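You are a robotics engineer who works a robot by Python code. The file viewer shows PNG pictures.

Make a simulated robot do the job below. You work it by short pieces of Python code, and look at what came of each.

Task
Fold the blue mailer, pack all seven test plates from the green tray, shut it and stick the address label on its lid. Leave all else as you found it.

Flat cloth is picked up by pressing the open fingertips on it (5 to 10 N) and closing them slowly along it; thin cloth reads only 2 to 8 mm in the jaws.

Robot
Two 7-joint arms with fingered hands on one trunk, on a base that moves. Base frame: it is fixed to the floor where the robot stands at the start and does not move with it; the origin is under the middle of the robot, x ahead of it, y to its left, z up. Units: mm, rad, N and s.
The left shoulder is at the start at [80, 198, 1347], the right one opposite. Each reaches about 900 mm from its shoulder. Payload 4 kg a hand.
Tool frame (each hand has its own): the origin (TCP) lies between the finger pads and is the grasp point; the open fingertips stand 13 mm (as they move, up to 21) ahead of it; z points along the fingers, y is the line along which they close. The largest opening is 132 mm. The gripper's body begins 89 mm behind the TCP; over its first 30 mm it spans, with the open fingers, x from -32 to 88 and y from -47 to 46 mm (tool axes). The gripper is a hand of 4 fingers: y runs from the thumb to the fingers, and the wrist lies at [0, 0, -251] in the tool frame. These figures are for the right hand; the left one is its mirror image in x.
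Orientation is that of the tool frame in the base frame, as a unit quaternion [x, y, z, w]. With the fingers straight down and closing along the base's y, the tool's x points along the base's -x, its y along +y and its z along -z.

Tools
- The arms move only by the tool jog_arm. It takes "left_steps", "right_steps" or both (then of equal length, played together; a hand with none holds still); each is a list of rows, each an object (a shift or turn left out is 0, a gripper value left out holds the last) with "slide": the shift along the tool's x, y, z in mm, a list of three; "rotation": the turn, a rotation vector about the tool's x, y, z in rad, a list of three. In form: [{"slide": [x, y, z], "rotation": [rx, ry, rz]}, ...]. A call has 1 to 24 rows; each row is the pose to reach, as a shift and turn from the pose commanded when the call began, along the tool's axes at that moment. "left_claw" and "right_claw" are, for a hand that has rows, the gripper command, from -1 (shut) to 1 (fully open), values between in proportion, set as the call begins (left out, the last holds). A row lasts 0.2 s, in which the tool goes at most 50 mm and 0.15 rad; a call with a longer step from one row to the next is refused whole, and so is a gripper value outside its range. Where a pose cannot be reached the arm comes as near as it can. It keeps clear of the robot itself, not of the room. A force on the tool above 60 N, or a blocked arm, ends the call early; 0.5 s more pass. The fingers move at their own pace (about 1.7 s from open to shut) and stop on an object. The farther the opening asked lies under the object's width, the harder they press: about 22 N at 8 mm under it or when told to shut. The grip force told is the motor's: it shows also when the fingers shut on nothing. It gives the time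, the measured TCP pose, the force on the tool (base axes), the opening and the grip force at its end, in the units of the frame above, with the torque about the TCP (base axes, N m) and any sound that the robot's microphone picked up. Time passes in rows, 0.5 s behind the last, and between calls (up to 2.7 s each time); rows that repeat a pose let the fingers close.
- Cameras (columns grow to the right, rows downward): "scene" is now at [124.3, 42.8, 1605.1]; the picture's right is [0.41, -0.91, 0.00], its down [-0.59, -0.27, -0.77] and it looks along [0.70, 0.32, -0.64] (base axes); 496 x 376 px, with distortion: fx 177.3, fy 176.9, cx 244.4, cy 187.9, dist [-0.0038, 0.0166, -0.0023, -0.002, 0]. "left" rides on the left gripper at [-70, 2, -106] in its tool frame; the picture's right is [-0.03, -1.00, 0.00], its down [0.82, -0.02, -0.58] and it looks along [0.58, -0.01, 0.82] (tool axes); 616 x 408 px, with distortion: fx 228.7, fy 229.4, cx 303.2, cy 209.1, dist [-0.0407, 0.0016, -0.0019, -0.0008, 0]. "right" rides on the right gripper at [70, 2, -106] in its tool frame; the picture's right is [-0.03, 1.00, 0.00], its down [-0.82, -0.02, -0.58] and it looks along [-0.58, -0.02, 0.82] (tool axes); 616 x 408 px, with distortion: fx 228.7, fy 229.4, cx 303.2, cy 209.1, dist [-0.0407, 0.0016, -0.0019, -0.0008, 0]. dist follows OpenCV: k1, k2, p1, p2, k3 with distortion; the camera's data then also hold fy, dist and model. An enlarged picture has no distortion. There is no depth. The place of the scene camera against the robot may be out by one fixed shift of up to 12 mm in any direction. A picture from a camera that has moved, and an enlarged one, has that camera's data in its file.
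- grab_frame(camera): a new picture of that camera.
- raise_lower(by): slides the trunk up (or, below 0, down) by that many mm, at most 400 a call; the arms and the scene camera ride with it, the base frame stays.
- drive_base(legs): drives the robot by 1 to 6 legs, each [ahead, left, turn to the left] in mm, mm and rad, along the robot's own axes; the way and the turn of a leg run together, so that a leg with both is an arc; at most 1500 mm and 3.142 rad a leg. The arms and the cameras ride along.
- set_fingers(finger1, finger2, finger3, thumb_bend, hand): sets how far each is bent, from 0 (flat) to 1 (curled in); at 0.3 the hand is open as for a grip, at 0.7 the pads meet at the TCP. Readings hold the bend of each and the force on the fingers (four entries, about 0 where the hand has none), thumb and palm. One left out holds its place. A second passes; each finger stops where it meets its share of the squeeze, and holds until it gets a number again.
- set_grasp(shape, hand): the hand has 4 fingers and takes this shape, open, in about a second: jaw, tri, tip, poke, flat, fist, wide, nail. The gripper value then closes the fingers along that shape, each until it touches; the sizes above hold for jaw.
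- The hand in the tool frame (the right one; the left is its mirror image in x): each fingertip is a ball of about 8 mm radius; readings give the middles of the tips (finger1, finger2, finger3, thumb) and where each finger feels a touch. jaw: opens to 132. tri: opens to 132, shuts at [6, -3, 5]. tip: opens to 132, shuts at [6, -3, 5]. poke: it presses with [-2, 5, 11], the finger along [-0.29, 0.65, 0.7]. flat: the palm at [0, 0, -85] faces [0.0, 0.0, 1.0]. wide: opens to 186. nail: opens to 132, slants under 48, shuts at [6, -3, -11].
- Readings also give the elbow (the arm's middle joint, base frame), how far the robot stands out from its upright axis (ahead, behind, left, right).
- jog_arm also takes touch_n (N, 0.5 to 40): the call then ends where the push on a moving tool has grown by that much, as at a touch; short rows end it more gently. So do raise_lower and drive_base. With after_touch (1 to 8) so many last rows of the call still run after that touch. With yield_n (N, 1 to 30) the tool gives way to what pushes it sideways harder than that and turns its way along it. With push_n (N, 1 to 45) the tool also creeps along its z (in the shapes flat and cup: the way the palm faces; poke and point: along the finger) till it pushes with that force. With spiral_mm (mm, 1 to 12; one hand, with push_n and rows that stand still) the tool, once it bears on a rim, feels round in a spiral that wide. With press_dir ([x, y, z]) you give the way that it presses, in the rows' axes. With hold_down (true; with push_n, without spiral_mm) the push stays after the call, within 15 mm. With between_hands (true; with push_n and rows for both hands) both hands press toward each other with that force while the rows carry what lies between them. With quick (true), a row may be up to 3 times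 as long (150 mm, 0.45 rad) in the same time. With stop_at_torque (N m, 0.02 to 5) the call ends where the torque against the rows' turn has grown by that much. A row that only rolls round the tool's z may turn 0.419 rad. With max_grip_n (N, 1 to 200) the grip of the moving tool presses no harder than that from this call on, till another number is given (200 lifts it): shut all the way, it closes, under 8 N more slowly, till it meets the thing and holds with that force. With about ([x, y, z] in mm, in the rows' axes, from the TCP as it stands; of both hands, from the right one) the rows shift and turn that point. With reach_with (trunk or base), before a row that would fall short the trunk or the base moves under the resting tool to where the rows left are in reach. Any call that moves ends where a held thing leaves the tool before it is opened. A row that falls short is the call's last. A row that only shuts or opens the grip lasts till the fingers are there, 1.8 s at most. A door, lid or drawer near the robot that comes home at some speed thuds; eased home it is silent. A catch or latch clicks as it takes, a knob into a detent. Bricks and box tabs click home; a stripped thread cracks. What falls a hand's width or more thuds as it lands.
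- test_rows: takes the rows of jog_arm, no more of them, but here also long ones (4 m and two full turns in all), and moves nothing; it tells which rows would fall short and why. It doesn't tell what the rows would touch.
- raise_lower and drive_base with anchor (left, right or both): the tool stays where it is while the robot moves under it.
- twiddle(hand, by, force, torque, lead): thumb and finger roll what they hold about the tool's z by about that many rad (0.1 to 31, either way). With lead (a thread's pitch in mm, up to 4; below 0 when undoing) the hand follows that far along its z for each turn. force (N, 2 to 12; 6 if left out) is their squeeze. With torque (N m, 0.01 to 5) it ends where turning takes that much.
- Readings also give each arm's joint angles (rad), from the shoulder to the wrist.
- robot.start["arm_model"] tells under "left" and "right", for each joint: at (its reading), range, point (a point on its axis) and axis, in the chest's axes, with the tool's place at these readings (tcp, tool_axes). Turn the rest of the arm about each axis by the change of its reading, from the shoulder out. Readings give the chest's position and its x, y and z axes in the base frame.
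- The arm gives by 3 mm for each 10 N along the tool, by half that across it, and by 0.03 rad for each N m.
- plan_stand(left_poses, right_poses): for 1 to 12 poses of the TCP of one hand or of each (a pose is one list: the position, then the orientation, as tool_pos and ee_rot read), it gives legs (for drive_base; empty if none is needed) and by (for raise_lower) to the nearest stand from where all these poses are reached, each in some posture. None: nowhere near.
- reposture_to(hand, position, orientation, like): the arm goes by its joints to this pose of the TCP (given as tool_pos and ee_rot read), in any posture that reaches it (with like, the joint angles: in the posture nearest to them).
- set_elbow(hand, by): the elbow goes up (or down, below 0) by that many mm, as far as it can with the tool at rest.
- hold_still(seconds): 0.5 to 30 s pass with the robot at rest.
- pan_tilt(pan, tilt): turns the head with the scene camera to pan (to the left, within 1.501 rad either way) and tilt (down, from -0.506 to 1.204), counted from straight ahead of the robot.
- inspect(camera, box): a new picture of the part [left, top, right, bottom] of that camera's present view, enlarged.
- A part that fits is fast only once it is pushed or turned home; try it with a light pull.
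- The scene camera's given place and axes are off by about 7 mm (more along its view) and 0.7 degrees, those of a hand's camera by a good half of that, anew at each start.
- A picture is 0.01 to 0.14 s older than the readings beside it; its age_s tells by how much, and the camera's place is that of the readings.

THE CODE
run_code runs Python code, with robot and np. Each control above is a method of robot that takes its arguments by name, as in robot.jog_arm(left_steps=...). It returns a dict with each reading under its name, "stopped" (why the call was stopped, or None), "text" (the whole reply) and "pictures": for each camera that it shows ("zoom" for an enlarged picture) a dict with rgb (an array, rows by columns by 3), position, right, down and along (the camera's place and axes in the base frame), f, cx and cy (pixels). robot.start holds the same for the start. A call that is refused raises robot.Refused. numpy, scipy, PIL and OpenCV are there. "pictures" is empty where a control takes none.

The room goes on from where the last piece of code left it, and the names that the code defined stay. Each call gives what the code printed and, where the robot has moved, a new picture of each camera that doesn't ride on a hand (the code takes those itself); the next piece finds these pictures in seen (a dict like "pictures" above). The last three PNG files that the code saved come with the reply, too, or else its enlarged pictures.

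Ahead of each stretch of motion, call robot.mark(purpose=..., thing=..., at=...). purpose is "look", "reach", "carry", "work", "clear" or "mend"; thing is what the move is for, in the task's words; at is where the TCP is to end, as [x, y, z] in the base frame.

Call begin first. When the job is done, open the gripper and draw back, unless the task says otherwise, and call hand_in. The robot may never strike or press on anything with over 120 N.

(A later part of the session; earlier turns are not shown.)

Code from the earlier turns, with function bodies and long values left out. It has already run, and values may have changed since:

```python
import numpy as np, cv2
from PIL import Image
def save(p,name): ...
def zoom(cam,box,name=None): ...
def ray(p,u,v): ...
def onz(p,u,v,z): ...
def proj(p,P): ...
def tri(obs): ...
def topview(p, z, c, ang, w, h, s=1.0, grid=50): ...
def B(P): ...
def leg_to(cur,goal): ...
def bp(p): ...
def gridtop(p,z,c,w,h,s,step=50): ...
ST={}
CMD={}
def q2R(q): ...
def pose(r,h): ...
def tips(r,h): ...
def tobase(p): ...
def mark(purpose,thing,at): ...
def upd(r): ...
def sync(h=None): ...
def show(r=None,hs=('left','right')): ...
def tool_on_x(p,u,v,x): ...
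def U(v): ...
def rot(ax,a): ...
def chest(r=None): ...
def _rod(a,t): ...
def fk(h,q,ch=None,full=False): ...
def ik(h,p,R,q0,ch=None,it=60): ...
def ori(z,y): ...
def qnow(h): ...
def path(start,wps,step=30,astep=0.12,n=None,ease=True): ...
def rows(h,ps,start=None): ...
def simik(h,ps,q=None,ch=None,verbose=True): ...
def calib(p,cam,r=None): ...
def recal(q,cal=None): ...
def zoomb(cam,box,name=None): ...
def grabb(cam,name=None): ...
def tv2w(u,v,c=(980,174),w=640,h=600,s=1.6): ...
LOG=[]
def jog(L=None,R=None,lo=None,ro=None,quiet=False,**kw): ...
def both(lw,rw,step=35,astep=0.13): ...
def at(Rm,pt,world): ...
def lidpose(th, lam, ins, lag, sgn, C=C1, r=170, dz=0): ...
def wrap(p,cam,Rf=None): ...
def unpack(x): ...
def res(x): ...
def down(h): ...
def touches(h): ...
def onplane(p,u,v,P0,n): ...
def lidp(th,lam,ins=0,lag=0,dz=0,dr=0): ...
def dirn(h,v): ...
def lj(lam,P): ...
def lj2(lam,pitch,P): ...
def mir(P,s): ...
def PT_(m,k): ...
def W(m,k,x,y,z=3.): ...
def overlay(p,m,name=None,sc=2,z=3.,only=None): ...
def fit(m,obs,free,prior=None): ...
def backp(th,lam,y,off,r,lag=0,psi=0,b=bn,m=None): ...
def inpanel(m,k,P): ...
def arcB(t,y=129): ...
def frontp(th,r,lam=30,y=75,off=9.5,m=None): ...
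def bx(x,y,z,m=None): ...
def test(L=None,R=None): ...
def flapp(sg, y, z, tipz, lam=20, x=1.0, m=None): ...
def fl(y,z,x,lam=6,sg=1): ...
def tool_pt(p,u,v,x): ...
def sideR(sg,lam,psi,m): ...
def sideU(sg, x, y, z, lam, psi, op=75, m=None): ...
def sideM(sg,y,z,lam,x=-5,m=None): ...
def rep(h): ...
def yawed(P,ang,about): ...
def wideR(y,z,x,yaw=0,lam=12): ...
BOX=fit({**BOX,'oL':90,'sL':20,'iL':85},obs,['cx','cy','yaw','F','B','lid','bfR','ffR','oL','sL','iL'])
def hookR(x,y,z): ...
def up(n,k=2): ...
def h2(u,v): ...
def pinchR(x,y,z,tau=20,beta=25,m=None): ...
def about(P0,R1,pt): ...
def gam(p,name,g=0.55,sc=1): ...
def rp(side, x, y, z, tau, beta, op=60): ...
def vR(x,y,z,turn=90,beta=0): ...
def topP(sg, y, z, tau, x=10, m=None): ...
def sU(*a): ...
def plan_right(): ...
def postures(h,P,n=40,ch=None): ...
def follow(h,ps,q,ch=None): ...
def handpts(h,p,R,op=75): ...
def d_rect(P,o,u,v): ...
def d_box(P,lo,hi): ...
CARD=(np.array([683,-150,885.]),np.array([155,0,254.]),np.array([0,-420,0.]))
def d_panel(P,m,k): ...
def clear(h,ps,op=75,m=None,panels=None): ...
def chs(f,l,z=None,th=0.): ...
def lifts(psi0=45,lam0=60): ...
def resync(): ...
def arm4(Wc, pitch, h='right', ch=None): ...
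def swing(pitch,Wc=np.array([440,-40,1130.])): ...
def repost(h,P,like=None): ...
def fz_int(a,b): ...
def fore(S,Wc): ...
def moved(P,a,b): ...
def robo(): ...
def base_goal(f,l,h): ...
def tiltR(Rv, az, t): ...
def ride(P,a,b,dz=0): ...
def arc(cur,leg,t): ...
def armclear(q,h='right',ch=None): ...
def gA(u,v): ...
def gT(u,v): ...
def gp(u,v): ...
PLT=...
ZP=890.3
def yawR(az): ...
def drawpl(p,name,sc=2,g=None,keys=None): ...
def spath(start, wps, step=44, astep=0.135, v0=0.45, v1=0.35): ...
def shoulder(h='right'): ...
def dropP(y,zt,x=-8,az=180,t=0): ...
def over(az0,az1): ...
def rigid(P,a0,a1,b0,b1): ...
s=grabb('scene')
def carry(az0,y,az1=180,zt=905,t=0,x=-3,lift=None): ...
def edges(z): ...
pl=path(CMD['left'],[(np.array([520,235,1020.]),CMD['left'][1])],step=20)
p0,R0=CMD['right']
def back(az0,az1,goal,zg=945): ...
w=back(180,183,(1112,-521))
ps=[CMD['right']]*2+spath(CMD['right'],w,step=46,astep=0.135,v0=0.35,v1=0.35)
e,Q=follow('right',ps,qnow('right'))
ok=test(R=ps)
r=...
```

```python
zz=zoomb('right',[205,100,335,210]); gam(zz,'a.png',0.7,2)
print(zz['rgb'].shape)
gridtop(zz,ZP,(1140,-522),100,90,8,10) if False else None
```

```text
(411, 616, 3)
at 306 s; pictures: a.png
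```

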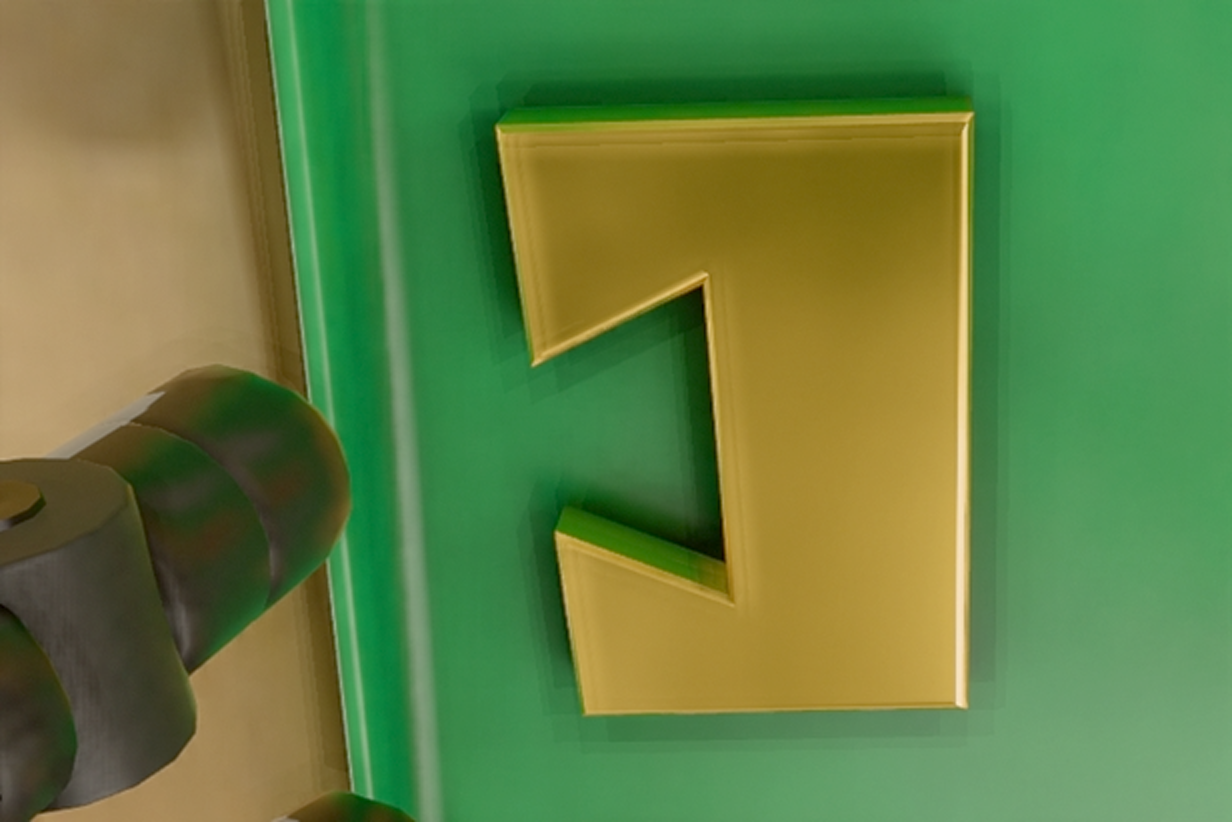

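```python
def P2(p,pts,z): return np.array([onz(p,*h2(u,v),z)[:2] for u,v in pts])
print(h2(100,100))
Uo=P2(zz,[(584,715),(556,532),(735,604),(707,272),(533,365),(496,125),(973,113),(968,708)],ZP); print(Uo.round(1))
for nm,pts,z in [('outer',[(277,100),(347,760)],895),('hi',[(288,100),(360,760)],895),('wall mid',[(335,100),(395,760)],886),('fillet',[(378,100),(428,760)],883.5)]:
    print(nm,P2(zz,pts,z).round(1).tolist())
```

```text
[49.75 49.75]
[[1144.  -486.8]
 [1145.4 -510. ]
 [1126.3 -501.8]
 [1128.3 -538.3]
 [1146.2 -528.5]
 [1147.6 -551.5]
 [1103.1 -553.8]
 [1099.8 -489.1]]
outer [[1166.2, -554.3], [1170.7, -482.9]]
hi [[1165.2, -554.3], [1169.3, -483.0]]
wall mid [[1163.6, -552.4], [1168.2, -477.1]]
fillet [[1160.2, -551.9], [1164.9, -475.5]]
at 306 s; pictures: none, as the robot has not moved
```

```python
p,R=pose(ST,'right')
# hub of the near back finger, to see its slant
o,d=ray(r,*h2(375,337)); o=(o-p)@R; d=d@R; print('hub',(o+d*(27-o[0])/d[0]).round(1))
g=np.array([1112.6,-521,897.5]); Rg=yawR(180.5)
mark('reach','brass U test plate',g)
jog(R=path(CMD['right'],[(g+np.array([0,0,16.]),Rg)],step=16),quiet=True)
print(tips(ST,'right').round(1))
err=g+np.array([0,0,16.])-pose(ST,'right')[0]; print('err',err.round(1))
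```

```text
hub [ 27.  -47.1 -22.3]
[[1069.7 -537.6  909.9]
 [1070.3 -501.5  910.5]
 [1154.4 -501.2  909.6]
 [1154.5 -537.1  909.9]]
err [ 0.4 -1.6  0.3]
at 307 s; pictures: scene
```

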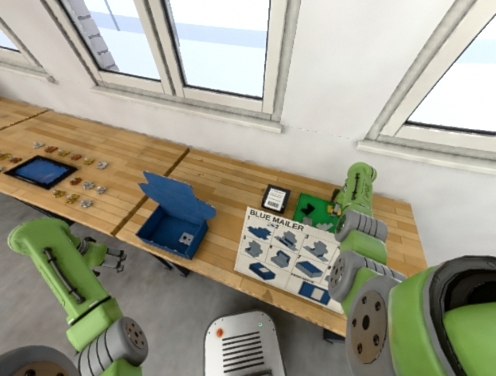

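```python
g=np.array([1113.0,-521.5,897.5])
r_=jog(R=path(CMD['right'],[(g,Rg)],step=5.5,ease=False),touch_n=3.0)
print(tips(ST,'right').round(1),ST.get('right_touch'))
if not r_['stopped'] or pose(ST,'right')[0][2]<899.5:
    g2=np.array([1096.5,-521.5,CMD['right'][0][2]])
    mark('work','brass U test plate',g2)
    jog(R=path(CMD['right'],[(g2,yawR(181.5))],step=5,ease=True))
    r=grabb('right'); drawpl(r,'a.png')
```

```text
t 308.5 stopped: None
right p [1112.1 -520.   897.2] z [-0. -0. -1.] y [-1.   -0.01  0.  ] F [-0.5  0.3  0.3] open 67.6 grip 0.0 ff [0.1, 0.0, 0.0, 0.1, 0.7, 0.0]
  | right_touch: [-, -, -, [18.6, -50.0, 1.7]] | right joints allow a turn about the tool's z of: [5.76, -0.175] | stops so far: 1
[[1069.6 -538.3  893.8]
 [1070.1 -502.2  894.4]
 [1154.2 -501.7  893.7]
 [1153.3 -538.   894.5]] [None, None, None, [18.6, -50.0, 1.7]]
t 309.8 stopped: None
right p [1097.5 -520.   898.8] z [ 0. -0. -1.] y [-1.   -0.03 -0.  ] F [ 0.6 -1.1 -0.9] open 67.7 grip 0.0 ff [0.1, 0.0, 0.2, 0.1, 0.1, 0.0]
  | right joints allow a turn about the tool's z of: [5.76, -0.175] | stops so far: 1
at 310 s; pictures: scene, a.png
```

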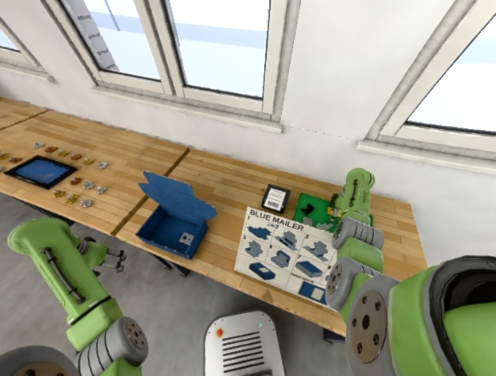

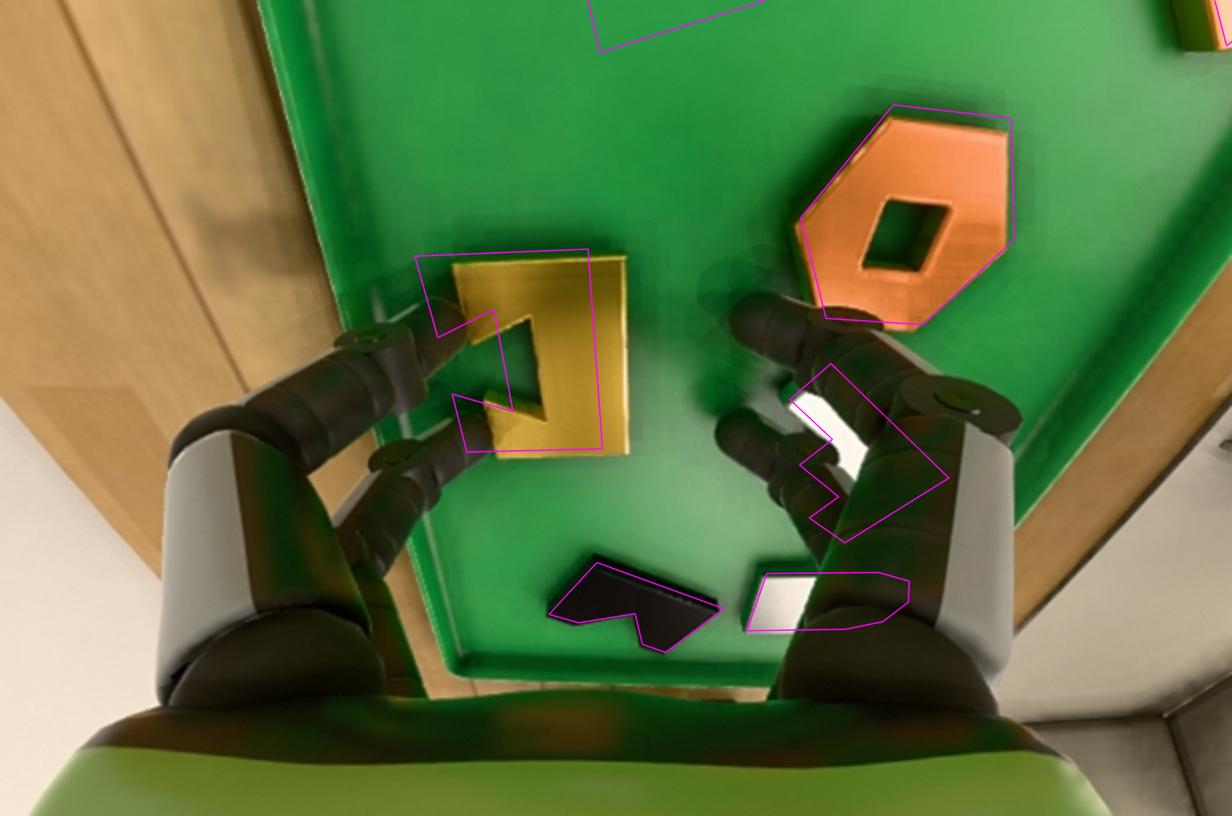

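```python
r=grabb('right')
Uo=P2(r,[(498,458),(485,401),(546,421),(531,316),(472,344),(452,264),(627,256),(629,454)],ZP); print(Uo.round(1))
PLT['U']=Uo; del PLT['holes']
cU=(Uo[0]+Uo[5]+Uo[6]+Uo[7])/4; e_=Uo[7]-Uo[6]+Uo[0]-Uo[5]; azU=np.degrees(np.arctan2(e_[1],e_[0]))+90; print(cU,azU)
drawpl(r,'a.png')
```

```text
[[1134.  -485.8]
 [1135.  -508.6]
 [1116.7 -501.2]
 [1118.3 -536.2]
 [1135.8 -527.8]
 [1137.3 -550.3]
 [1092.6 -552.4]
 [1090.  -488. ]]
[1113.49417846 -519.11205301] 182.6075748858823
at 310 s; pictures: a.png
```

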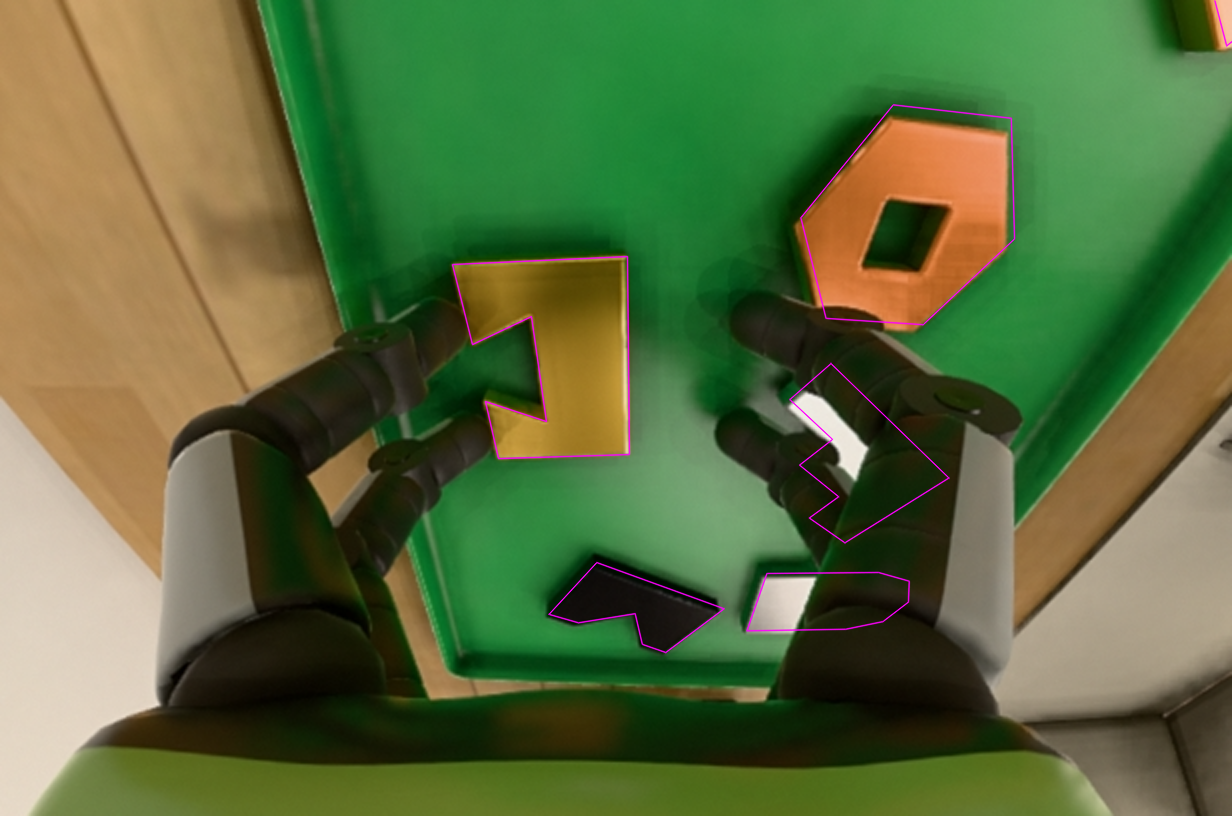

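```python
def pinch(c,az,thing,pre=True,grip=14):
    Rg=yawR(az); g=np.array([c[0],c[1],896.])
    mark('reach',thing,[c[0],c[1],881])
    if pre:
        ps=path(CMD['right'],[(g,Rg)],step=14,astep=0.06); ps=ps+[ps[-1]]*max(0,3-len(ps))
        jog(R=ps,ro=48,quiet=True)
    err=g-pose(ST,'right')[0]; print('err',err.round(1),'op',ST['right_opening'])
    g2=np.array([c[0]+0.5*err[0],c[1]+0.5*err[1],878.5])
    jog(R=path(CMD['right'],[(g2,Rg)],step=6,ease=False),touch_n=3.0)
    print(ST.get('right_touch'))
    if pose(ST,'right')[0][2]>883.5: print('too high'); return False
    jog(R=[CMD['right']]*5,ro=0,max_grip_n=grip,push_n=3)
    sync('right'); p0,R0=CMD['right']
    mark('carry',thing,p0+np.array([0,0,22.]))
    jog(R=[(p0+np.array([0,0,dz]),Rg) for dz in (4,10,17,22.)])
    return True
ok=pinch(cU,azU,'brass U test plate')
z1=zoomb('right',[230,110,370,260]); gam(z1,'a.png',0.6,1)
```

```text
err [ 0.1 -0.8 -1.6] op 48.9
t 312.1 stopped: stopped in row 3 (right hand): the force on the tool changed by as much as was asked; the commanded pose now lies on the row's line, as far along as the tool got
right p [1113.7 -516.8  888.6] z [-0. -0. -1.] y [-1.   -0.04  0.  ] F [0.2 0.5 1. ] open 48.4 grip 0.0 ff [0.0, 0.0, 0.0, 0.0, 1.4, 0.1]
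  | right_touch: [-, -, -, [19.1, -48.4, -8.5]] | right joints allow a turn about the tool's z of: [5.76, -0.175] | stops so far: 1 | stopped in row 3 (right hand): the force on the tool changed by as much as was asked; the commanded pose now lies on the row's line, as far along as the tool got
[None, None, None, [19.1, -48.4, -8.5]]
too high
at 312 s; pictures: scene, a.png
```

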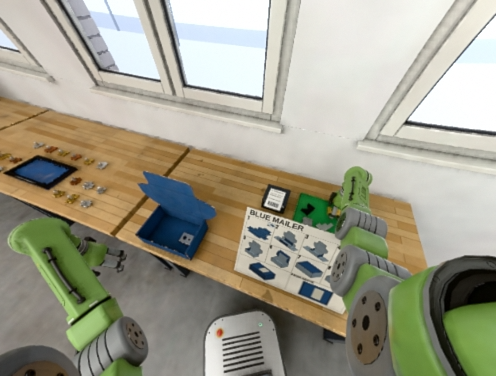

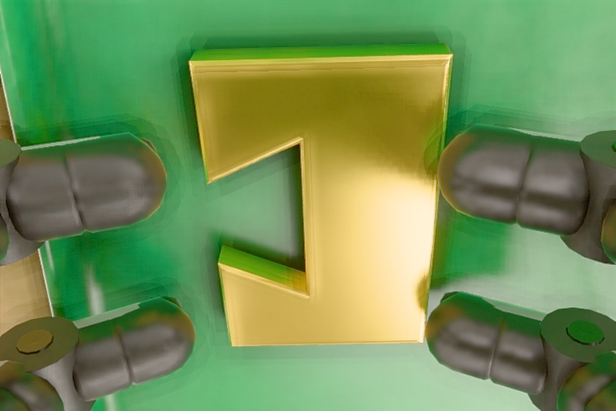

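```python
Rg=yawR(182.6)
mark('mend','brass U test plate',[1092,-520,891])
jog(R=path(CMD['right'],[(np.array([1109,-519.5,892.]),Rg)],n=2),ro=58)
print(ST['right_fingertips'])
tz=np.mean([t[2] for t in ST['right_fingertips']]); zt=893.3+tz+CMD['right'][0][2]-pose(ST,'right')[0][2]; print(zt)
jog(R=path(CMD['right'],[(np.array([1106,-519.5,zt]),Rg),(np.array([1089,-519.5,zt]),Rg)],step=5),touch_n=6)
r=grabb('right'); drawpl(r,'a.png')
```

```text
t 313.0 stopped: None
right p [1109.  -521.5  891.8] z [-0. -0. -1.] y [-1.   -0.04  0.  ] F [ 0.5 -0.7  0.6] open 57.9 grip 0.0 ff [0.0, 0.0, 0.0, 0.0, 0.0, 0.0]
  | right joints allow a turn about the tool's z of: [5.76, -0.175] | stops so far: 1
[[18.0, 37.9, -4.2], [-18.2, 36.8, -3.9], [-17.4, -36.8, -3.8], [17.2, -36.9, -3.4]]
889.675
t 314.5 stopped: None
right p [1090.5 -519.5  891.8] z [ 0.01 -0.01 -1.  ] y [-1.   -0.04 -0.01] F [-0.2  0.8  0.6] open 58.7 grip 0.1 ff [0.0, 0.0, 0.5, 0.0, 0.2, 0.0]
  | right_touch: [-, -, [-18.5, -32.1, 1.5], -] | right joints allow a turn about the tool's z of: [5.76, -0.175] | the right forearm leant on something, up to 20 N | stops so far: 1
at 314 s; pictures: scene, a.png
```

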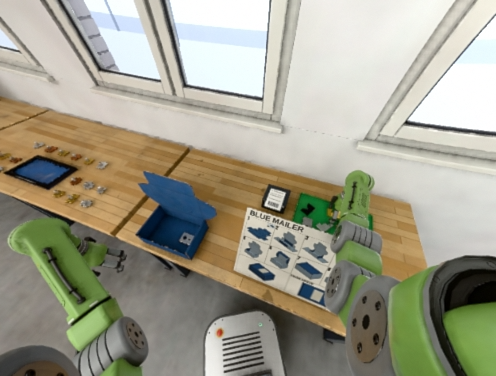

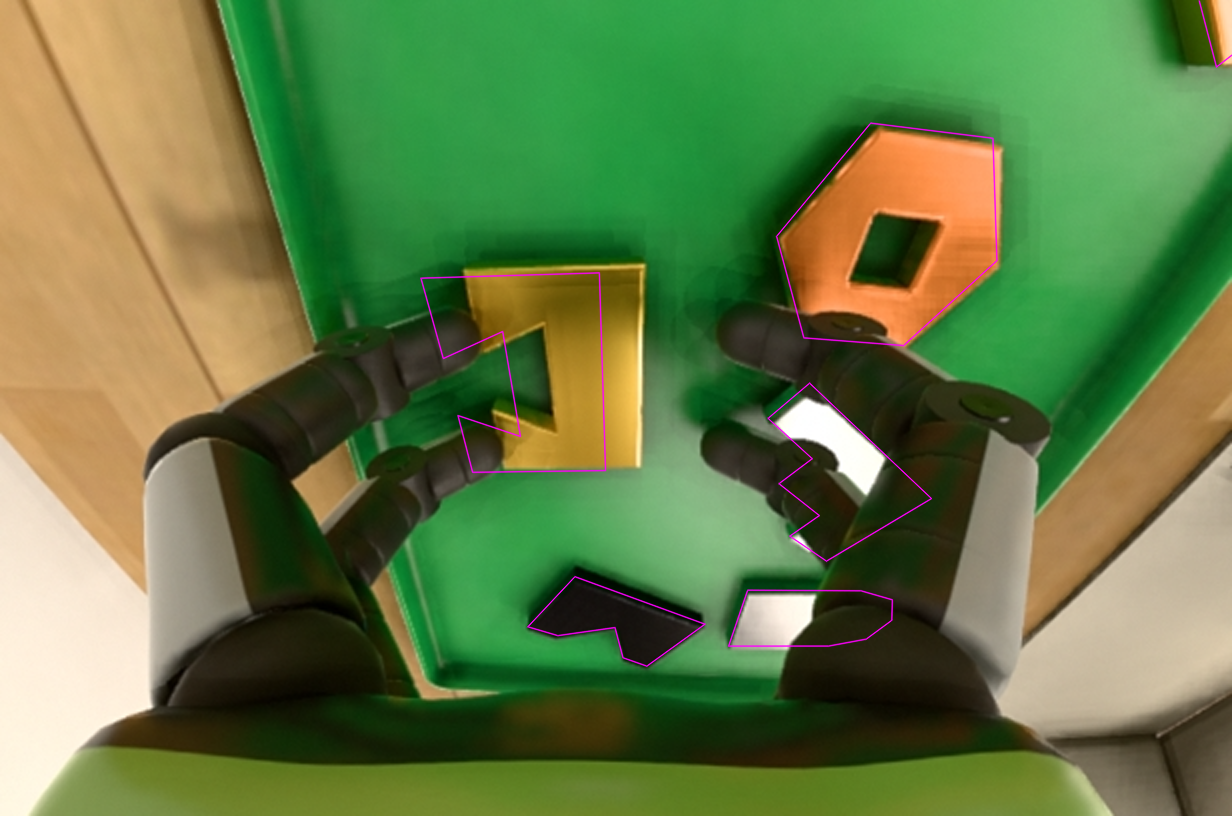

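```python
print(ST['text'])
q=qnow('right'); print(q,armclear(q),shoulder())
p_,R_,P,AX=fk('right',q,None,True); print(np.array(P).round())
print(CARD)
for r_ in LOG[-8:]:
    print(np.round(pose(r_,'right')[0]),r_['right_joint angles'],armclear(np.array(r_['right_joint angles'])),r_['chest position'])
s2=grabb('scene')
zs=zoomb('scene',[225,170,405,320]); gam(zs,'a.png',0.9,2)
im=np.hstack([s['rgb'][170:330,220:400],s2['rgb'][170:330,220:400]]); Image.fromarray(cv2.resize(im,None,fx=4,fy=4,interpolation=cv2.INTER_CUBIC)).save('b.png')
```

```text
time: 314.5
left_tool_pos: [373.3, 432.0, 1018.5]
left_ee_rot: [0.888, 0.459, -0.001, 0.0]
left_force: [0.7, 0.4, -0.2]
left_moment: [0.0, 0.02, 0.02]
left_opening: 49.8
left_gripper_force: 0.1
left_shape: wide
left_bend: [0.54, 0.55, 0.55, 0.55]
left_finger forces: [0.0, 0.0, 0.0, 0.0, 0.1, 0.0]
left_fingertips: [[-17.8, 34.2, 4.4], [18.4, 32.8, 4.6], [18.2, -33.0, 5.7], [-17.6, -33.1, 5.2]]
left_joint angles: [0.625, -0.52, 1.325, 1.162, 1.049, -2.583, -1.131]
left_elbow: [367.3, 134.9, 1186.7]
right_tool_pos: [1207.8, -15.2, 891.8]
right_ee_rot: [0.853, -0.521, 0.004, -0.001]
right_force: [-0.5, 0.7, 0.6]
right_moment: [0.01, 0.03, 0.0]
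right_opening: 58.7
right_gripper_force: 0.1
right_shape: nail
right_bend: [0.54, 0.54, 0.54, 0.4]
right_finger forces: [0.0, 0.0, 0.5, 0.0, 0.2, 0.0]
right_fingertips: [[18.0, 37.5, -4.2], [-18.2, 36.8, -3.9], [-17.4, -36.8, -3.8], [17.2, -36.9, -3.4]]
right_touch: [-, -, [-18.5, -32.1, 1.5], -]
right_joint angles: [0.668, 0.496, 0.414, 0.6, 0.567, -1.813, -2.779]
right_elbow: [914.6, -97.5, 1198.7]
right joints allow a turn about the tool's z of: [5.76, -0.175]
the right forearm leant on something, up to 20 N
trunk travel left (down, up): [-831.0, 9.0]
robot x, y, heading: [481.0, -108.3, 0.938]
stands out: [585.0, 275.0, 475.0, 620.0]
chest position: [483.3, -106.6, 1421.4]
chest axes: [[0.5911, 0.8066, -0.0019], [-0.8066, 0.5911, 0.0002], [0.0012, 0.0014, 1.0]]
head pan, tilt: [-0.15, 0.899]
stops so far: 1
[ 0.668  0.496  0.414  0.6    0.567 -1.813 -2.779] 50 [ 558.68445106 -435.22324307 1421.31240488]
[[ 559. -435. 1521.]
 [ 559. -435. 1421.]
 [ 637. -448. 1274.]
 [ 790. -473. 1199.]
 [ 884. -488. 1157.]
 [1088. -521. 1144.]
 [1089. -522. 1074.]]
(array([ 683., -150.,  885.]), array([155.,   0., 254.]), array([   0., -420.,    0.]))
[1112. -524.  947.] [0.667, 0.562, 0.473, 0.569, 0.634, -1.948, -2.717] 82 [483.9, -107.0, 1422.0]
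[1112. -519.  913.] [0.66, 0.625, 0.36, 0.52, 0.571, -1.82, -2.733] 77 [484.1, -107.1, 1422.0]
[1112. -520.  897.] [0.661, 0.667, 0.291, 0.492, 0.538, -1.747, -2.768] 76 [483.7, -107.1, 1422.0]
[1098. -520.  899.] [0.665, 0.536, 0.398, 0.576, 0.572, -1.822, -2.756] 58 [483.9, -107.2, 1422.0]
[1113. -518.  898.] [0.656, 0.667, 0.293, 0.494, 0.538, -1.749, -2.796] 76 [483.8, -107.2, 1422.0]
[1114. -517.  889.] [0.654, 0.693, 0.25, 0.475, 0.517, -1.7, -2.815] 75 [484.4, -106.0, 1422.2]
[1109. -522.  892.] [0.661, 0.651, 0.293, 0.501, 0.532, -1.737, -2.806] 71 [483.9, -106.2, 1422.2]
[1090. -519.  892.] [0.668, 0.496, 0.414, 0.6, 0.567, -1.813, -2.779] 50 [483.3, -106.6, 1421.4]
at 314 s; pictures: a.png, b.png
```

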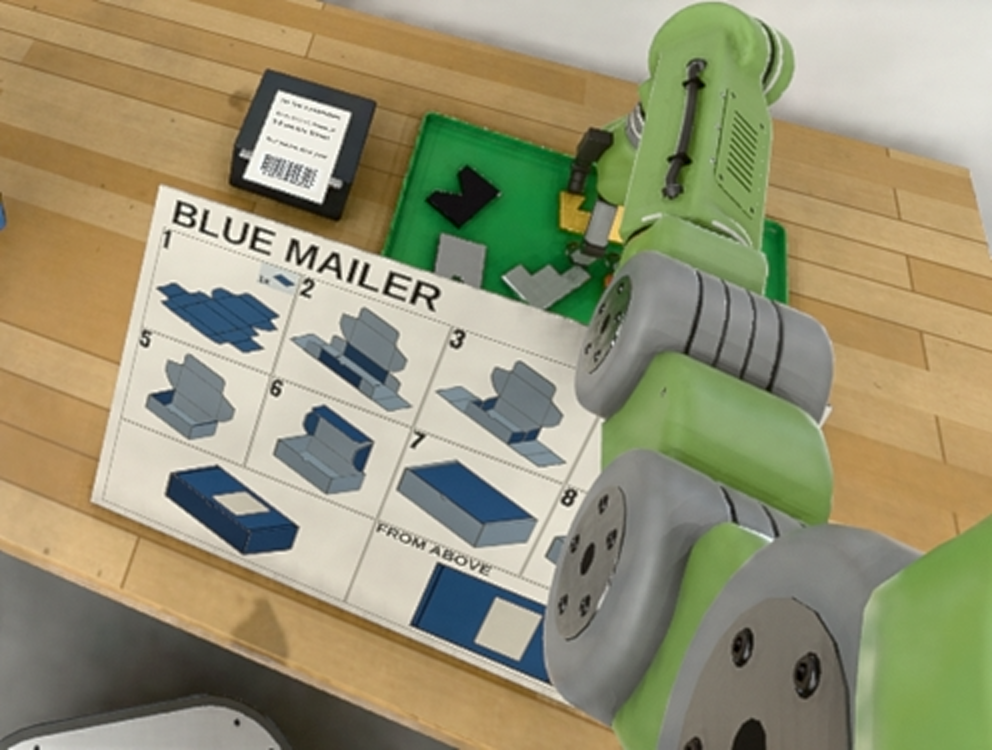

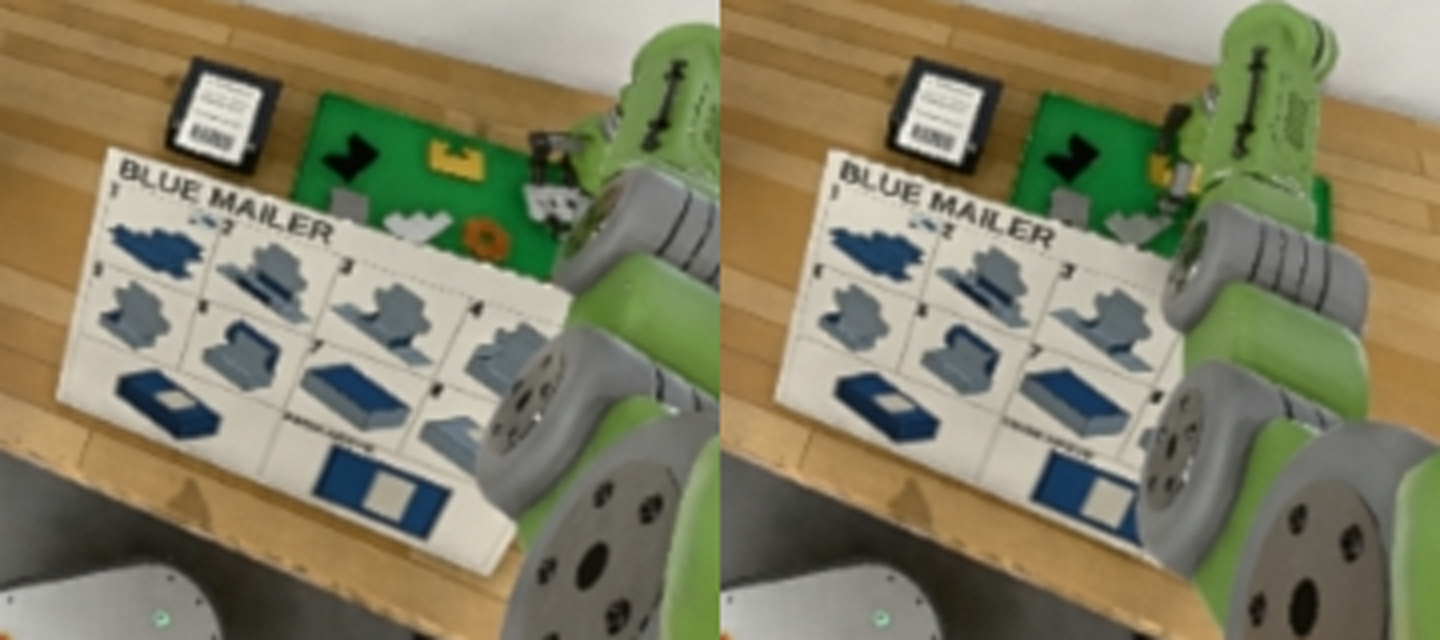

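```python
Uo=P2(r,[(505,468),(493,412),(556,432),(545,322),(484,354),(463,268),(645,263),(642,467)],ZP); print(Uo.round(1))
PLT['U']=Uo
cU=(Uo[0]+Uo[5]+Uo[6]+Uo[7])/4; e_=Uo[7]-Uo[6]+Uo[0]-Uo[5]; azU=np.degrees(np.arctan2(e_[1],e_[0]))+90; print(cU,azU)
for df in (0,-1.5):
    q_,e,a=ik('right',np.array([cU[0]+df,cU[1],881]),yawR(azU),qnow('right'),None); print(armclear(q_))
```

```text
[[1122.9 -487.8]
 [1124.  -510. ]
 [1105.4 -503. ]
 [1106.6 -539. ]
 [1124.1 -529.3]
 [1126.1 -552.8]
 [1081.3 -554.9]
 [1078.  -489.6]]
[1102.09013913 -521.30861136] 182.9027855026514
62
60
at 314 s; pictures: none, as the robot has not moved
```

```python
def pinch(c,az,thing,pre=896.,grip=14):
    Rg=yawR(az); g=np.array([c[0],c[1],pre or 896.])
    mark('reach',thing,[c[0],c[1],881])
    if pre:
        ps=path(CMD['right'],[(g,Rg)],step=14,astep=0.06); ps=ps+[ps[-1]]*max(0,2-len(ps))
        jog(R=ps,ro=48,quiet=True)
    err=g-pose(ST,'right')[0]; print('err',err.round(1),'op',ST['right_opening'])
    g2=np.array([c[0],c[1],878.])
    jog(R=path(CMD['right'],[(g2,Rg)],step=6,ease=False),touch_n=3.0)
    print(ST.get('right_touch'))
    if pose(ST,'right')[0][2]>883.5 or 'leant' in ST['text']: print('too high'); return False
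    jog(R=[CMD['right']]*5,ro=0,max_grip_n=grip,push_n=3)
    sync('right'); p0,R0=CMD['right']
    mark('carry',thing,p0+np.array([0,0,22.]))
    jog(R=[(p0+np.array([0,0,dz]),Rg) for dz in (4,10,17,22.)])
    return True
ok=pinch(cU+np.array([0.5,0]),azU,'brass U test plate',pre=893.)
z1=zoomb('right',[230,110,370,260]); gam(z1,'a.png',0.6,1)
```

```text
err [1.1 0.4 0.1] op 51.7
t 316.7 stopped: stopped in row 3 (right hand): the force on the tool changed by as much as was asked; the commanded pose now lies on the row's line, as far along as the tool got
right p [1102.3 -520.9  882.6] z [ 0. -0. -1.] y [-1.   -0.05 -0.  ] F [-1.  -0.3  0.1] open 45.2 grip 0.0 ff [0.1, 0.1, 0.0, 0.0, 1.0, 0.0]
  | right_touch: [-, -, -, [18.6, -59.4, -11.8]] | right joints allow a turn about the tool's z of: [5.934, -0.175] | stops so far: 1 | stopped in row 3 (right hand): the force on the tool changed by as much as was asked; the commanded pose now lies on the row's line, as far along as the tool got
[None, None, None, [18.6, -59.4, -11.8]]
t 318.9 stopped: None
right p [1104.2 -521.7  885.5] z [ 0. -0. -1.] y [-1.   -0.05 -0.  ] F [-0.5  0.8  4. ] open 38.4 grip 4.9 ff [3.5, 3.5, 3.3, 0.1, 3.3, 0.0]
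  | left_mean force: [0.07, 0.02, -0.32] | right_mean force: [-0.62, -0.07, 3.98] | right_touch: [[19.0, 22.5, -4.9], [-18.6, 20.9, -6.1], [-18.8, -21.5, -5.2], [17.1, -22.4, -5.0]] | right joints allow a turn about the tool's z of: [5.934, -0.175] | stops so far: 1
t 320.1 stopped: None
right p [1103.9 -520.9  903.4] z [ 0. -0. -1.] y [-1.   -0.05 -0.  ] F [ 0.   0.1 -1.4] open 37.1 grip 13.0 ff [7.5, 7.4, 7.1, 0.0, 7.7, 0.1]
  | right_touch: [[19.2, 22.0, -3.5], [-18.2, 21.6, -2.4], [-19.0, -22.0, -4.0], [17.7, -22.4, -3.8]] | right joints allow a turn about the tool's z of: [5.76, -0.175] | stops so far: 1
at 320 s; pictures: scene, a.png
```

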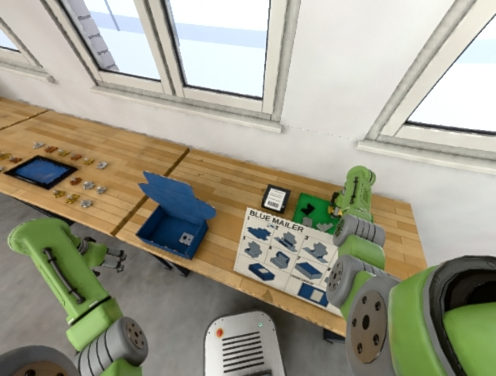

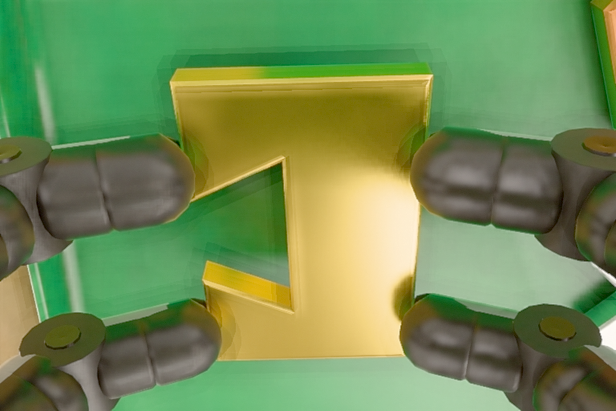

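```python
p,R=pose(ST,'right')
for zt in (-6,-4,-2):
    Q=np.array([onz(z1,*u,p[2]-zt) for u in [(170,81),(433,74),(405,356),(216,360)]])
    T=(Q-p)@R; print(zt,[round(float(np.linalg.norm(T[i]-T[(i+1)%4])),1) for i in range(4)],T.mean(0).round(1))
print([round(float(np.linalg.norm(Uo[a]-Uo[b])),1) for a,b in ((5,6),(6,7),(7,0),(0,5))])
for y,t in ((8,5),(8,10),(14,10)):
    w=carry(azU,y,180,zt=897,t=t,x=-1)
    ps=spath(CMD['right'],w,step=42,astep=0.125,v0=0.4,v1=0.3)
    e,Q=follow('right',ps,qnow('right')); print(y,t,len(ps),round(e,1),min(armclear(q) for q in Q),clear('right',ps,37),Q[-1].round(2))
```

```text
-6 [44.7, 64.6, 43.5, 64.8] [-0.6 -1.8 -6. ]
-4 [45.5, 65.8, 44.3, 66.0] [-1.8 -1.8 -4. ]
-2 [46.4, 67.1, 45.1, 67.2] [-3.1 -1.9 -2. ]
[44.9, 65.4, 44.9, 65.1]
8 5 29 23.1 69 {'base': (-1, 28, 12), 'bench': (2, 28, 12), 'F': (14, 28, 14), 'B': (18, 28, 10), 'lid': (19, 27, 10), 'tuck': (26, 20, 2), 'card': (31, 14, 12), 'sR': (32, 28, 16), 'iR': (32, 28, 16), 'oR': (37, 28, 16), 'wR': (45, 21, 9), 'ffR': (45, 28, 16), 'bfR': (47, 28, 16), 'sL': (71, 28, 18), 'iL': (71, 28, 18), 'oL': (76, 28, 18)} [-0.78  1.04 -0.14  0.44  0.41 -1.47 -1.44]
8 10 29 0.4 69 {'base': (-3, 28, 12), 'bench': (0, 28, 12), 'F': (13, 28, 6), 'B': (20, 28, 10), 'lid': (20, 27, 10), 'sR': (21, 28, 16), 'iR': (21, 28, 16), 'tuck': (26, 20, 2), 'oR': (26, 28, 16), 'card': (31, 14, 12), 'ffR': (34, 28, 16), 'bfR': (38, 28, 16), 'wR': (44, 21, 9), 'iL': (77, 26, 4)} [-0.78  1.13 -0.21  0.33  0.35 -1.26 -1.5 ]
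14 10 29 7.0 69 {'base': (-3, 28, 12), 'bench': (0, 28, 12), 'F': (13, 28, 6), 'B': (20, 28, 10), 'lid': (20, 27, 10), 'tuck': (26, 20, 2), 'sR': (26, 28, 16), 'iR': (26, 28, 16), 'card': (31, 14, 12), 'oR': (31, 28, 16), 'ffR': (38, 28, 16), 'bfR': (42, 28, 16), 'wR': (45, 21, 9), 'iL': (71, 26, 4), 'sL': (74, 25, 4), 'ffL': (76, 26, 4), 'bfL': (77, 28, 0), 'oL': (78, 28, 4)} [-0.79  1.21 -0.26  0.23  0.32 -1.18 -1.53]
at 320 s; pictures: none, as the robot has not moved
```

```python
def deliver(az0,thing,y,az1,ztouch,t=0,x=-1):
    w=carry(az0,y,az1,zt=ztouch+11,t=t,x=x)
    ps=spath(CMD['right'],w,step=42,astep=0.125,v0=0.4,v1=0.3)
    e,Q=follow('right',ps,qnow('right')); ac=min(armclear(q) for q in Q); cl=clear('right',ps,37)
    print(len(ps),round(e,1),ac,cl,Q[-1].round(2))
    if e>2 or ac<58 or not test(R=ps): print('not run'); return False
    mark('carry',thing,w[-1][0]-np.array([0,0,11.]))
    r_=jog(R=ps)
    if r_['stopped'] or min(ST['right_finger forces'][:3])<2: return False
    d=w[-1]; err=d[0]-pose(ST,'right')[0]; print('err',err.round(1))
    jog(R=path(CMD['right'],[(d[0]+np.array([0,0,-17.]),d[1])],step=5,ease=False),touch_n=2.0)
    return True
ok=deliver(azU,'brass U test plate',-64,180,892)
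r=grabb('right'); gam(r,'a.png',0.6,2)
```

```text
28 0.3 68 {'base': (7, 27, 0), 'bench': (10, 27, 0), 'F': (15, 27, 6), 'B': (17, 27, 2), 'lid': (18, 26, 2), 'iR': (19, 26, 10), 'sR': (21, 26, 10), 'ffR': (24, 27, 14), 'bfR': (24, 27, 10), 'oR': (25, 27, 10), 'tuck': (27, 21, 2), 'wR': (28, 26, 10), 'card': (33, 14, 12)} [-0.75  0.65  0.34  0.48  0.54 -1.76 -1.34]
every row is in reach
t 327.4 stopped: None
right p [733.1  96.3 905.5] z [ 0. -0. -1.] y [-1.  0. -0.] F [ 0.4  0.5 -1.3] open 36.6 grip 14.0 ff [8.7, 9.2, 8.7, 0.0, 9.1, 0.0]
  | right_touch: [[20.9, 22.3, -4.1], [-19.1, 22.0, -4.0], [-19.1, -22.2, -3.1], [17.9, -22.4, -3.3]] | right joints allow a turn about the tool's z of: [4.363, -1.745] | stops so far: 1
err [-0.1 -0.3 -2.5]
t 328.7 stopped: stopped in row 4 (right hand): the force on the tool changed by as much as was asked; the commanded pose now lies on the row's line, as far along as the tool got
right p [733.3  96.2 894.6] z [ 0.  0. -1.] y [-1.  0. -0.] F [-0.6  0.9 -0.3] open 36.6 grip 14.0 ff [9.7, 10.5, 9.8, 0.1, 10.2, 0.0]
  | right_touch: [[21.6, 21.8, -4.2], [-20.2, 21.7, -3.6], [-19.1, -22.0, -2.9], [19.1, -22.5, -4.1]] | right joints allow a turn about the tool's z of: [4.363, -1.571] | stops so far: 1 | stopped in row 4 (right hand): the force on the tool changed by as much as was asked; the commanded pose now lies on the row's line, as far along as the tool got
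at 329 s; pictures: scene, a.png
```

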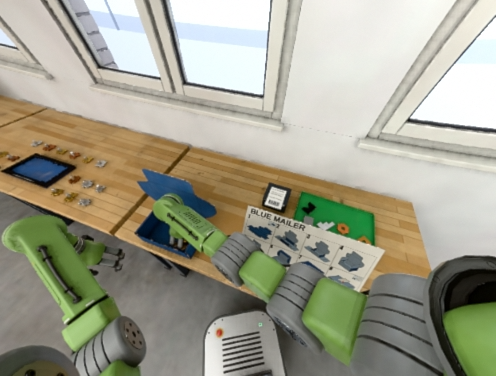

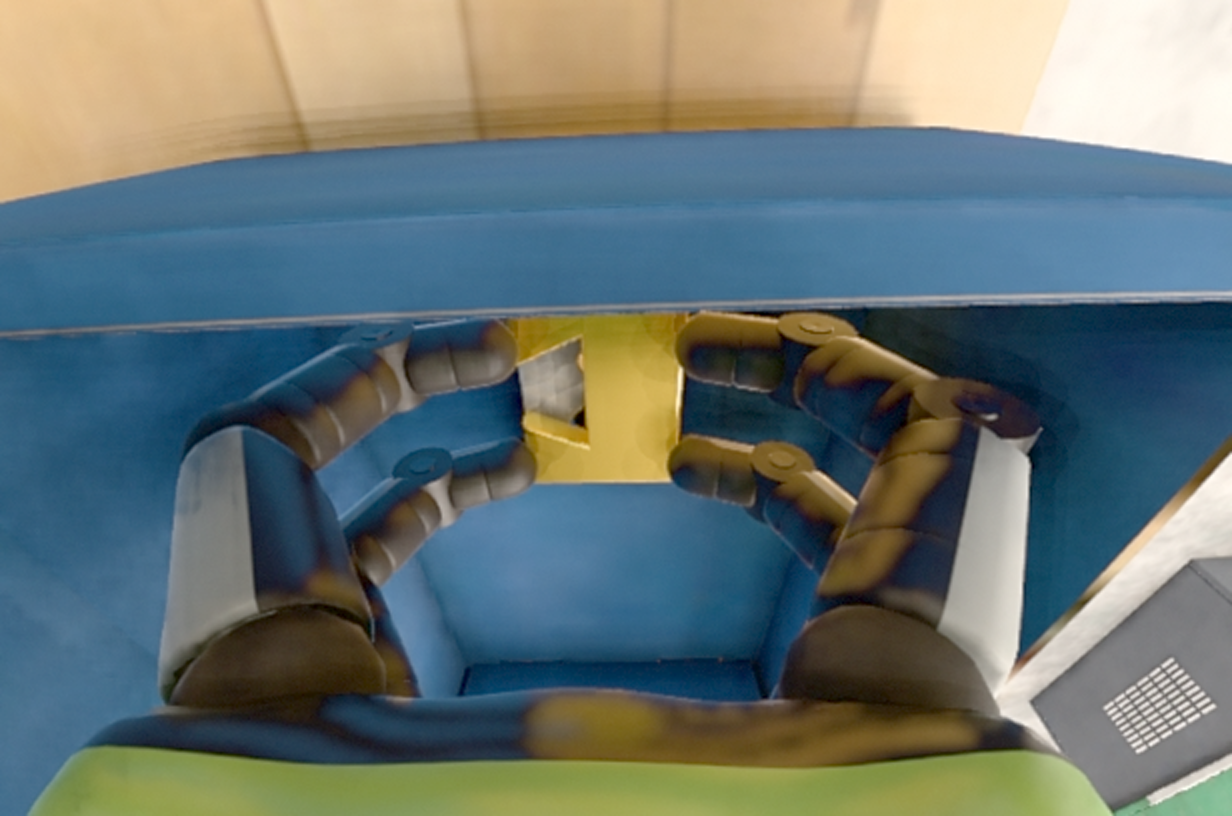

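```python
del PLT['U']
def cen(P):
    x,y=P[:,0],P[:,1]; c=x*np.roll(y,-1)-np.roll(x,-1)*y; return np.array([((x+np.roll(x,-1))*c).sum(),((y+np.roll(y,-1))*c).sum()])/(3*c.sum())
for k in PLT: print(k,cen(PLT[k]).round(1))
```

```text
V [1082.8 -397.6]
D [ 998.2 -401.9]
step [1008.9 -481.9]
hex [1022.5 -560.3]
slot [ 977.1 -638.9]
at 329 s; pictures: none, as the robot has not moved
```

```python
c0,Rc0=chest(); S0=shoulder(); print(c0,S0,robo())
def chS(f,l): return (c0+np.array([f-S0[0],l-S0[1],0]),Rc0)
qT=np.array([0.66,0.6,0.35,0.55,0.55,-1.8,-0.5])
GA={'V':60,'D':90,'step':51,'hex':57,'slot':46.4}
for S_ in [(510,-400),(500,-390),(490,-385),(480,-390),(470,-385),(460,-385),(450,-380),(440,-375),(430,-370),(425,-400),(440,-400),(455,-400)]:
    out=[]
    for k in PLT:
        c=cen(PLT[k]); ch=chS(*S_); q=qT.copy()
        for z in (1000,950,881):
            q,e,a=ik('right',np.r_[c,z],yawR(GA[k]),q,ch)
        out.append(f"{k} d{np.hypot(*(c-S_)):.0f} e{e:.0f} c{armclear(q,'right',ch)}")
    print(S_,' | '.join(out),' box',round(np.hypot(733-S_[0],96-S_[1])),round(np.hypot(733-S_[0],168-S_[1])))
```

```text
[ 393.01586749 -296.37929735 1410.1       ] [ 557.39550256 -432.42560682 1410.34675669] (np.float64(391.37590924618394), np.float64(-299.69751026947614), 0.506)
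(510, -400) V d573 e0 c69 | D d488 e0 c4 | step d506 e0 c11 | hex d537 e0 c26 | slot d525 e0 c15  box 544 610
(500, -390) V d583 e0 c90 | D d498 e0 c6 | step d517 e0 c15 | hex d550 e0 c33 | slot d538 e0 c20  box 539 605
(490, -385) V d593 e8 c116 | D d509 e0 c9 | step d528 e0 c19 | hex d561 e0 c41 | slot d549 e0 c25  box 539 604
(480, -390) V d603 e19 c72 | D d518 e0 c12 | step d537 e0 c23 | hex d569 e0 c48 | slot d556 e0 c29  box 548 613
(470, -385) V d613 e39 c109 | D d529 e0 c16 | step d547 e0 c29 | hex d580 e0 c62 | slot d567 e0 c36  box 548 612
(460, -385) V d623 e87 c39 | D d539 e0 c20 | step d557 e0 c34 | hex d589 e3 c68 | slot d576 e0 c44  box 553 617
(450, -380) V d633 e241 c252 | D d549 e0 c25 | step d568 e0 c42 | hex d600 e13 c76 | slot d587 e1 c60  box 554 617
(440, -375) V d643 e449 c429 | D d559 e0 c31 | step d579 e0 c54 | hex d611 e208 c190 | slot d598 e14 c72  box 555 617
(430, -370) V d653 e450 c430 | D d569 e0 c38 | step d590 e4 c60 | hex d622 e82 c120 | slot d610 e12 c51  box 556 617
(425, -400) V d658 e450 c430 | D d573 e0 c42 | step d590 e4 c60 | hex d619 e60 c106 | slot d602 e15 c66  box 584 646
(440, -400) V d643 e577 c432 | D d558 e0 c30 | step d575 e0 c49 | hex d604 e20 c91 | slot d588 e2 c57  box 576 639
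(455, -400) V d628 e143 c196 | D d543 e0 c22 | step d560 e0 c36 | hex d590 e4 c67 | slot d574 e0 c42  box 569 632
at 329 s; pictures: none, as the robot has not moved
```

```python
def armdraw(z,h,name):
    im=cv2.resize(np.clip((z['rgb']/255.)**0.8*255,0,255).astype(np.uint8),None,fx=2,fy=2,interpolation=cv2.INTER_CUBIC)
    p_,R_,P,AX=fk(h,qnow(h),None,True); P=np.array(P)
    uv=(proj(z,P[2:])+.5)*2-.5
    cv2.polylines(im,[uv.round().astype(np.int32)],False,(255,0,255),1,cv2.LINE_AA)
    for u in uv: cv2.circle(im,tuple(u.round().astype(int)),4,(255,0,0),-1)
    Image.fromarray(im).save(name); return P
za=zoomb('scene',[140,180,330,325]); print(armdraw(za,'right','a.png').round(),za['position'],za['f'])
zb=zoomb('scene',[0,205,200,375]); print(armdraw(zb,'left','b.png').round(),zb['f'])
print(qnow('right'),qnow('left'))
```

```text
[[ 557. -432. 1510.]
 [ 557. -432. 1410.]
 [ 587. -343. 1271.]
 [ 637. -192. 1207.]
 [ 666. -102. 1163.]
 [ 730.   94. 1145.]
 [ 731.   94. 1075.]] [ 512.86572493 -248.18488478 1651.58822354] 457.3
[[ 366.  -87. 1510.]
 [ 366.  -87. 1410.]
 [ 328. -166. 1267.]
 [ 393.  -31. 1183.]
 [ 437.   63. 1188.]
 [ 519.  236. 1270.]
 [ 519.  236. 1200.]] 395.0
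[-0.747  0.595  0.384  0.508  0.555 -1.787 -1.332] [ 0.621 -0.548  1.401  1.121  1.063 -2.599 -1.117]
at 329 s; pictures: a.png, b.png
```

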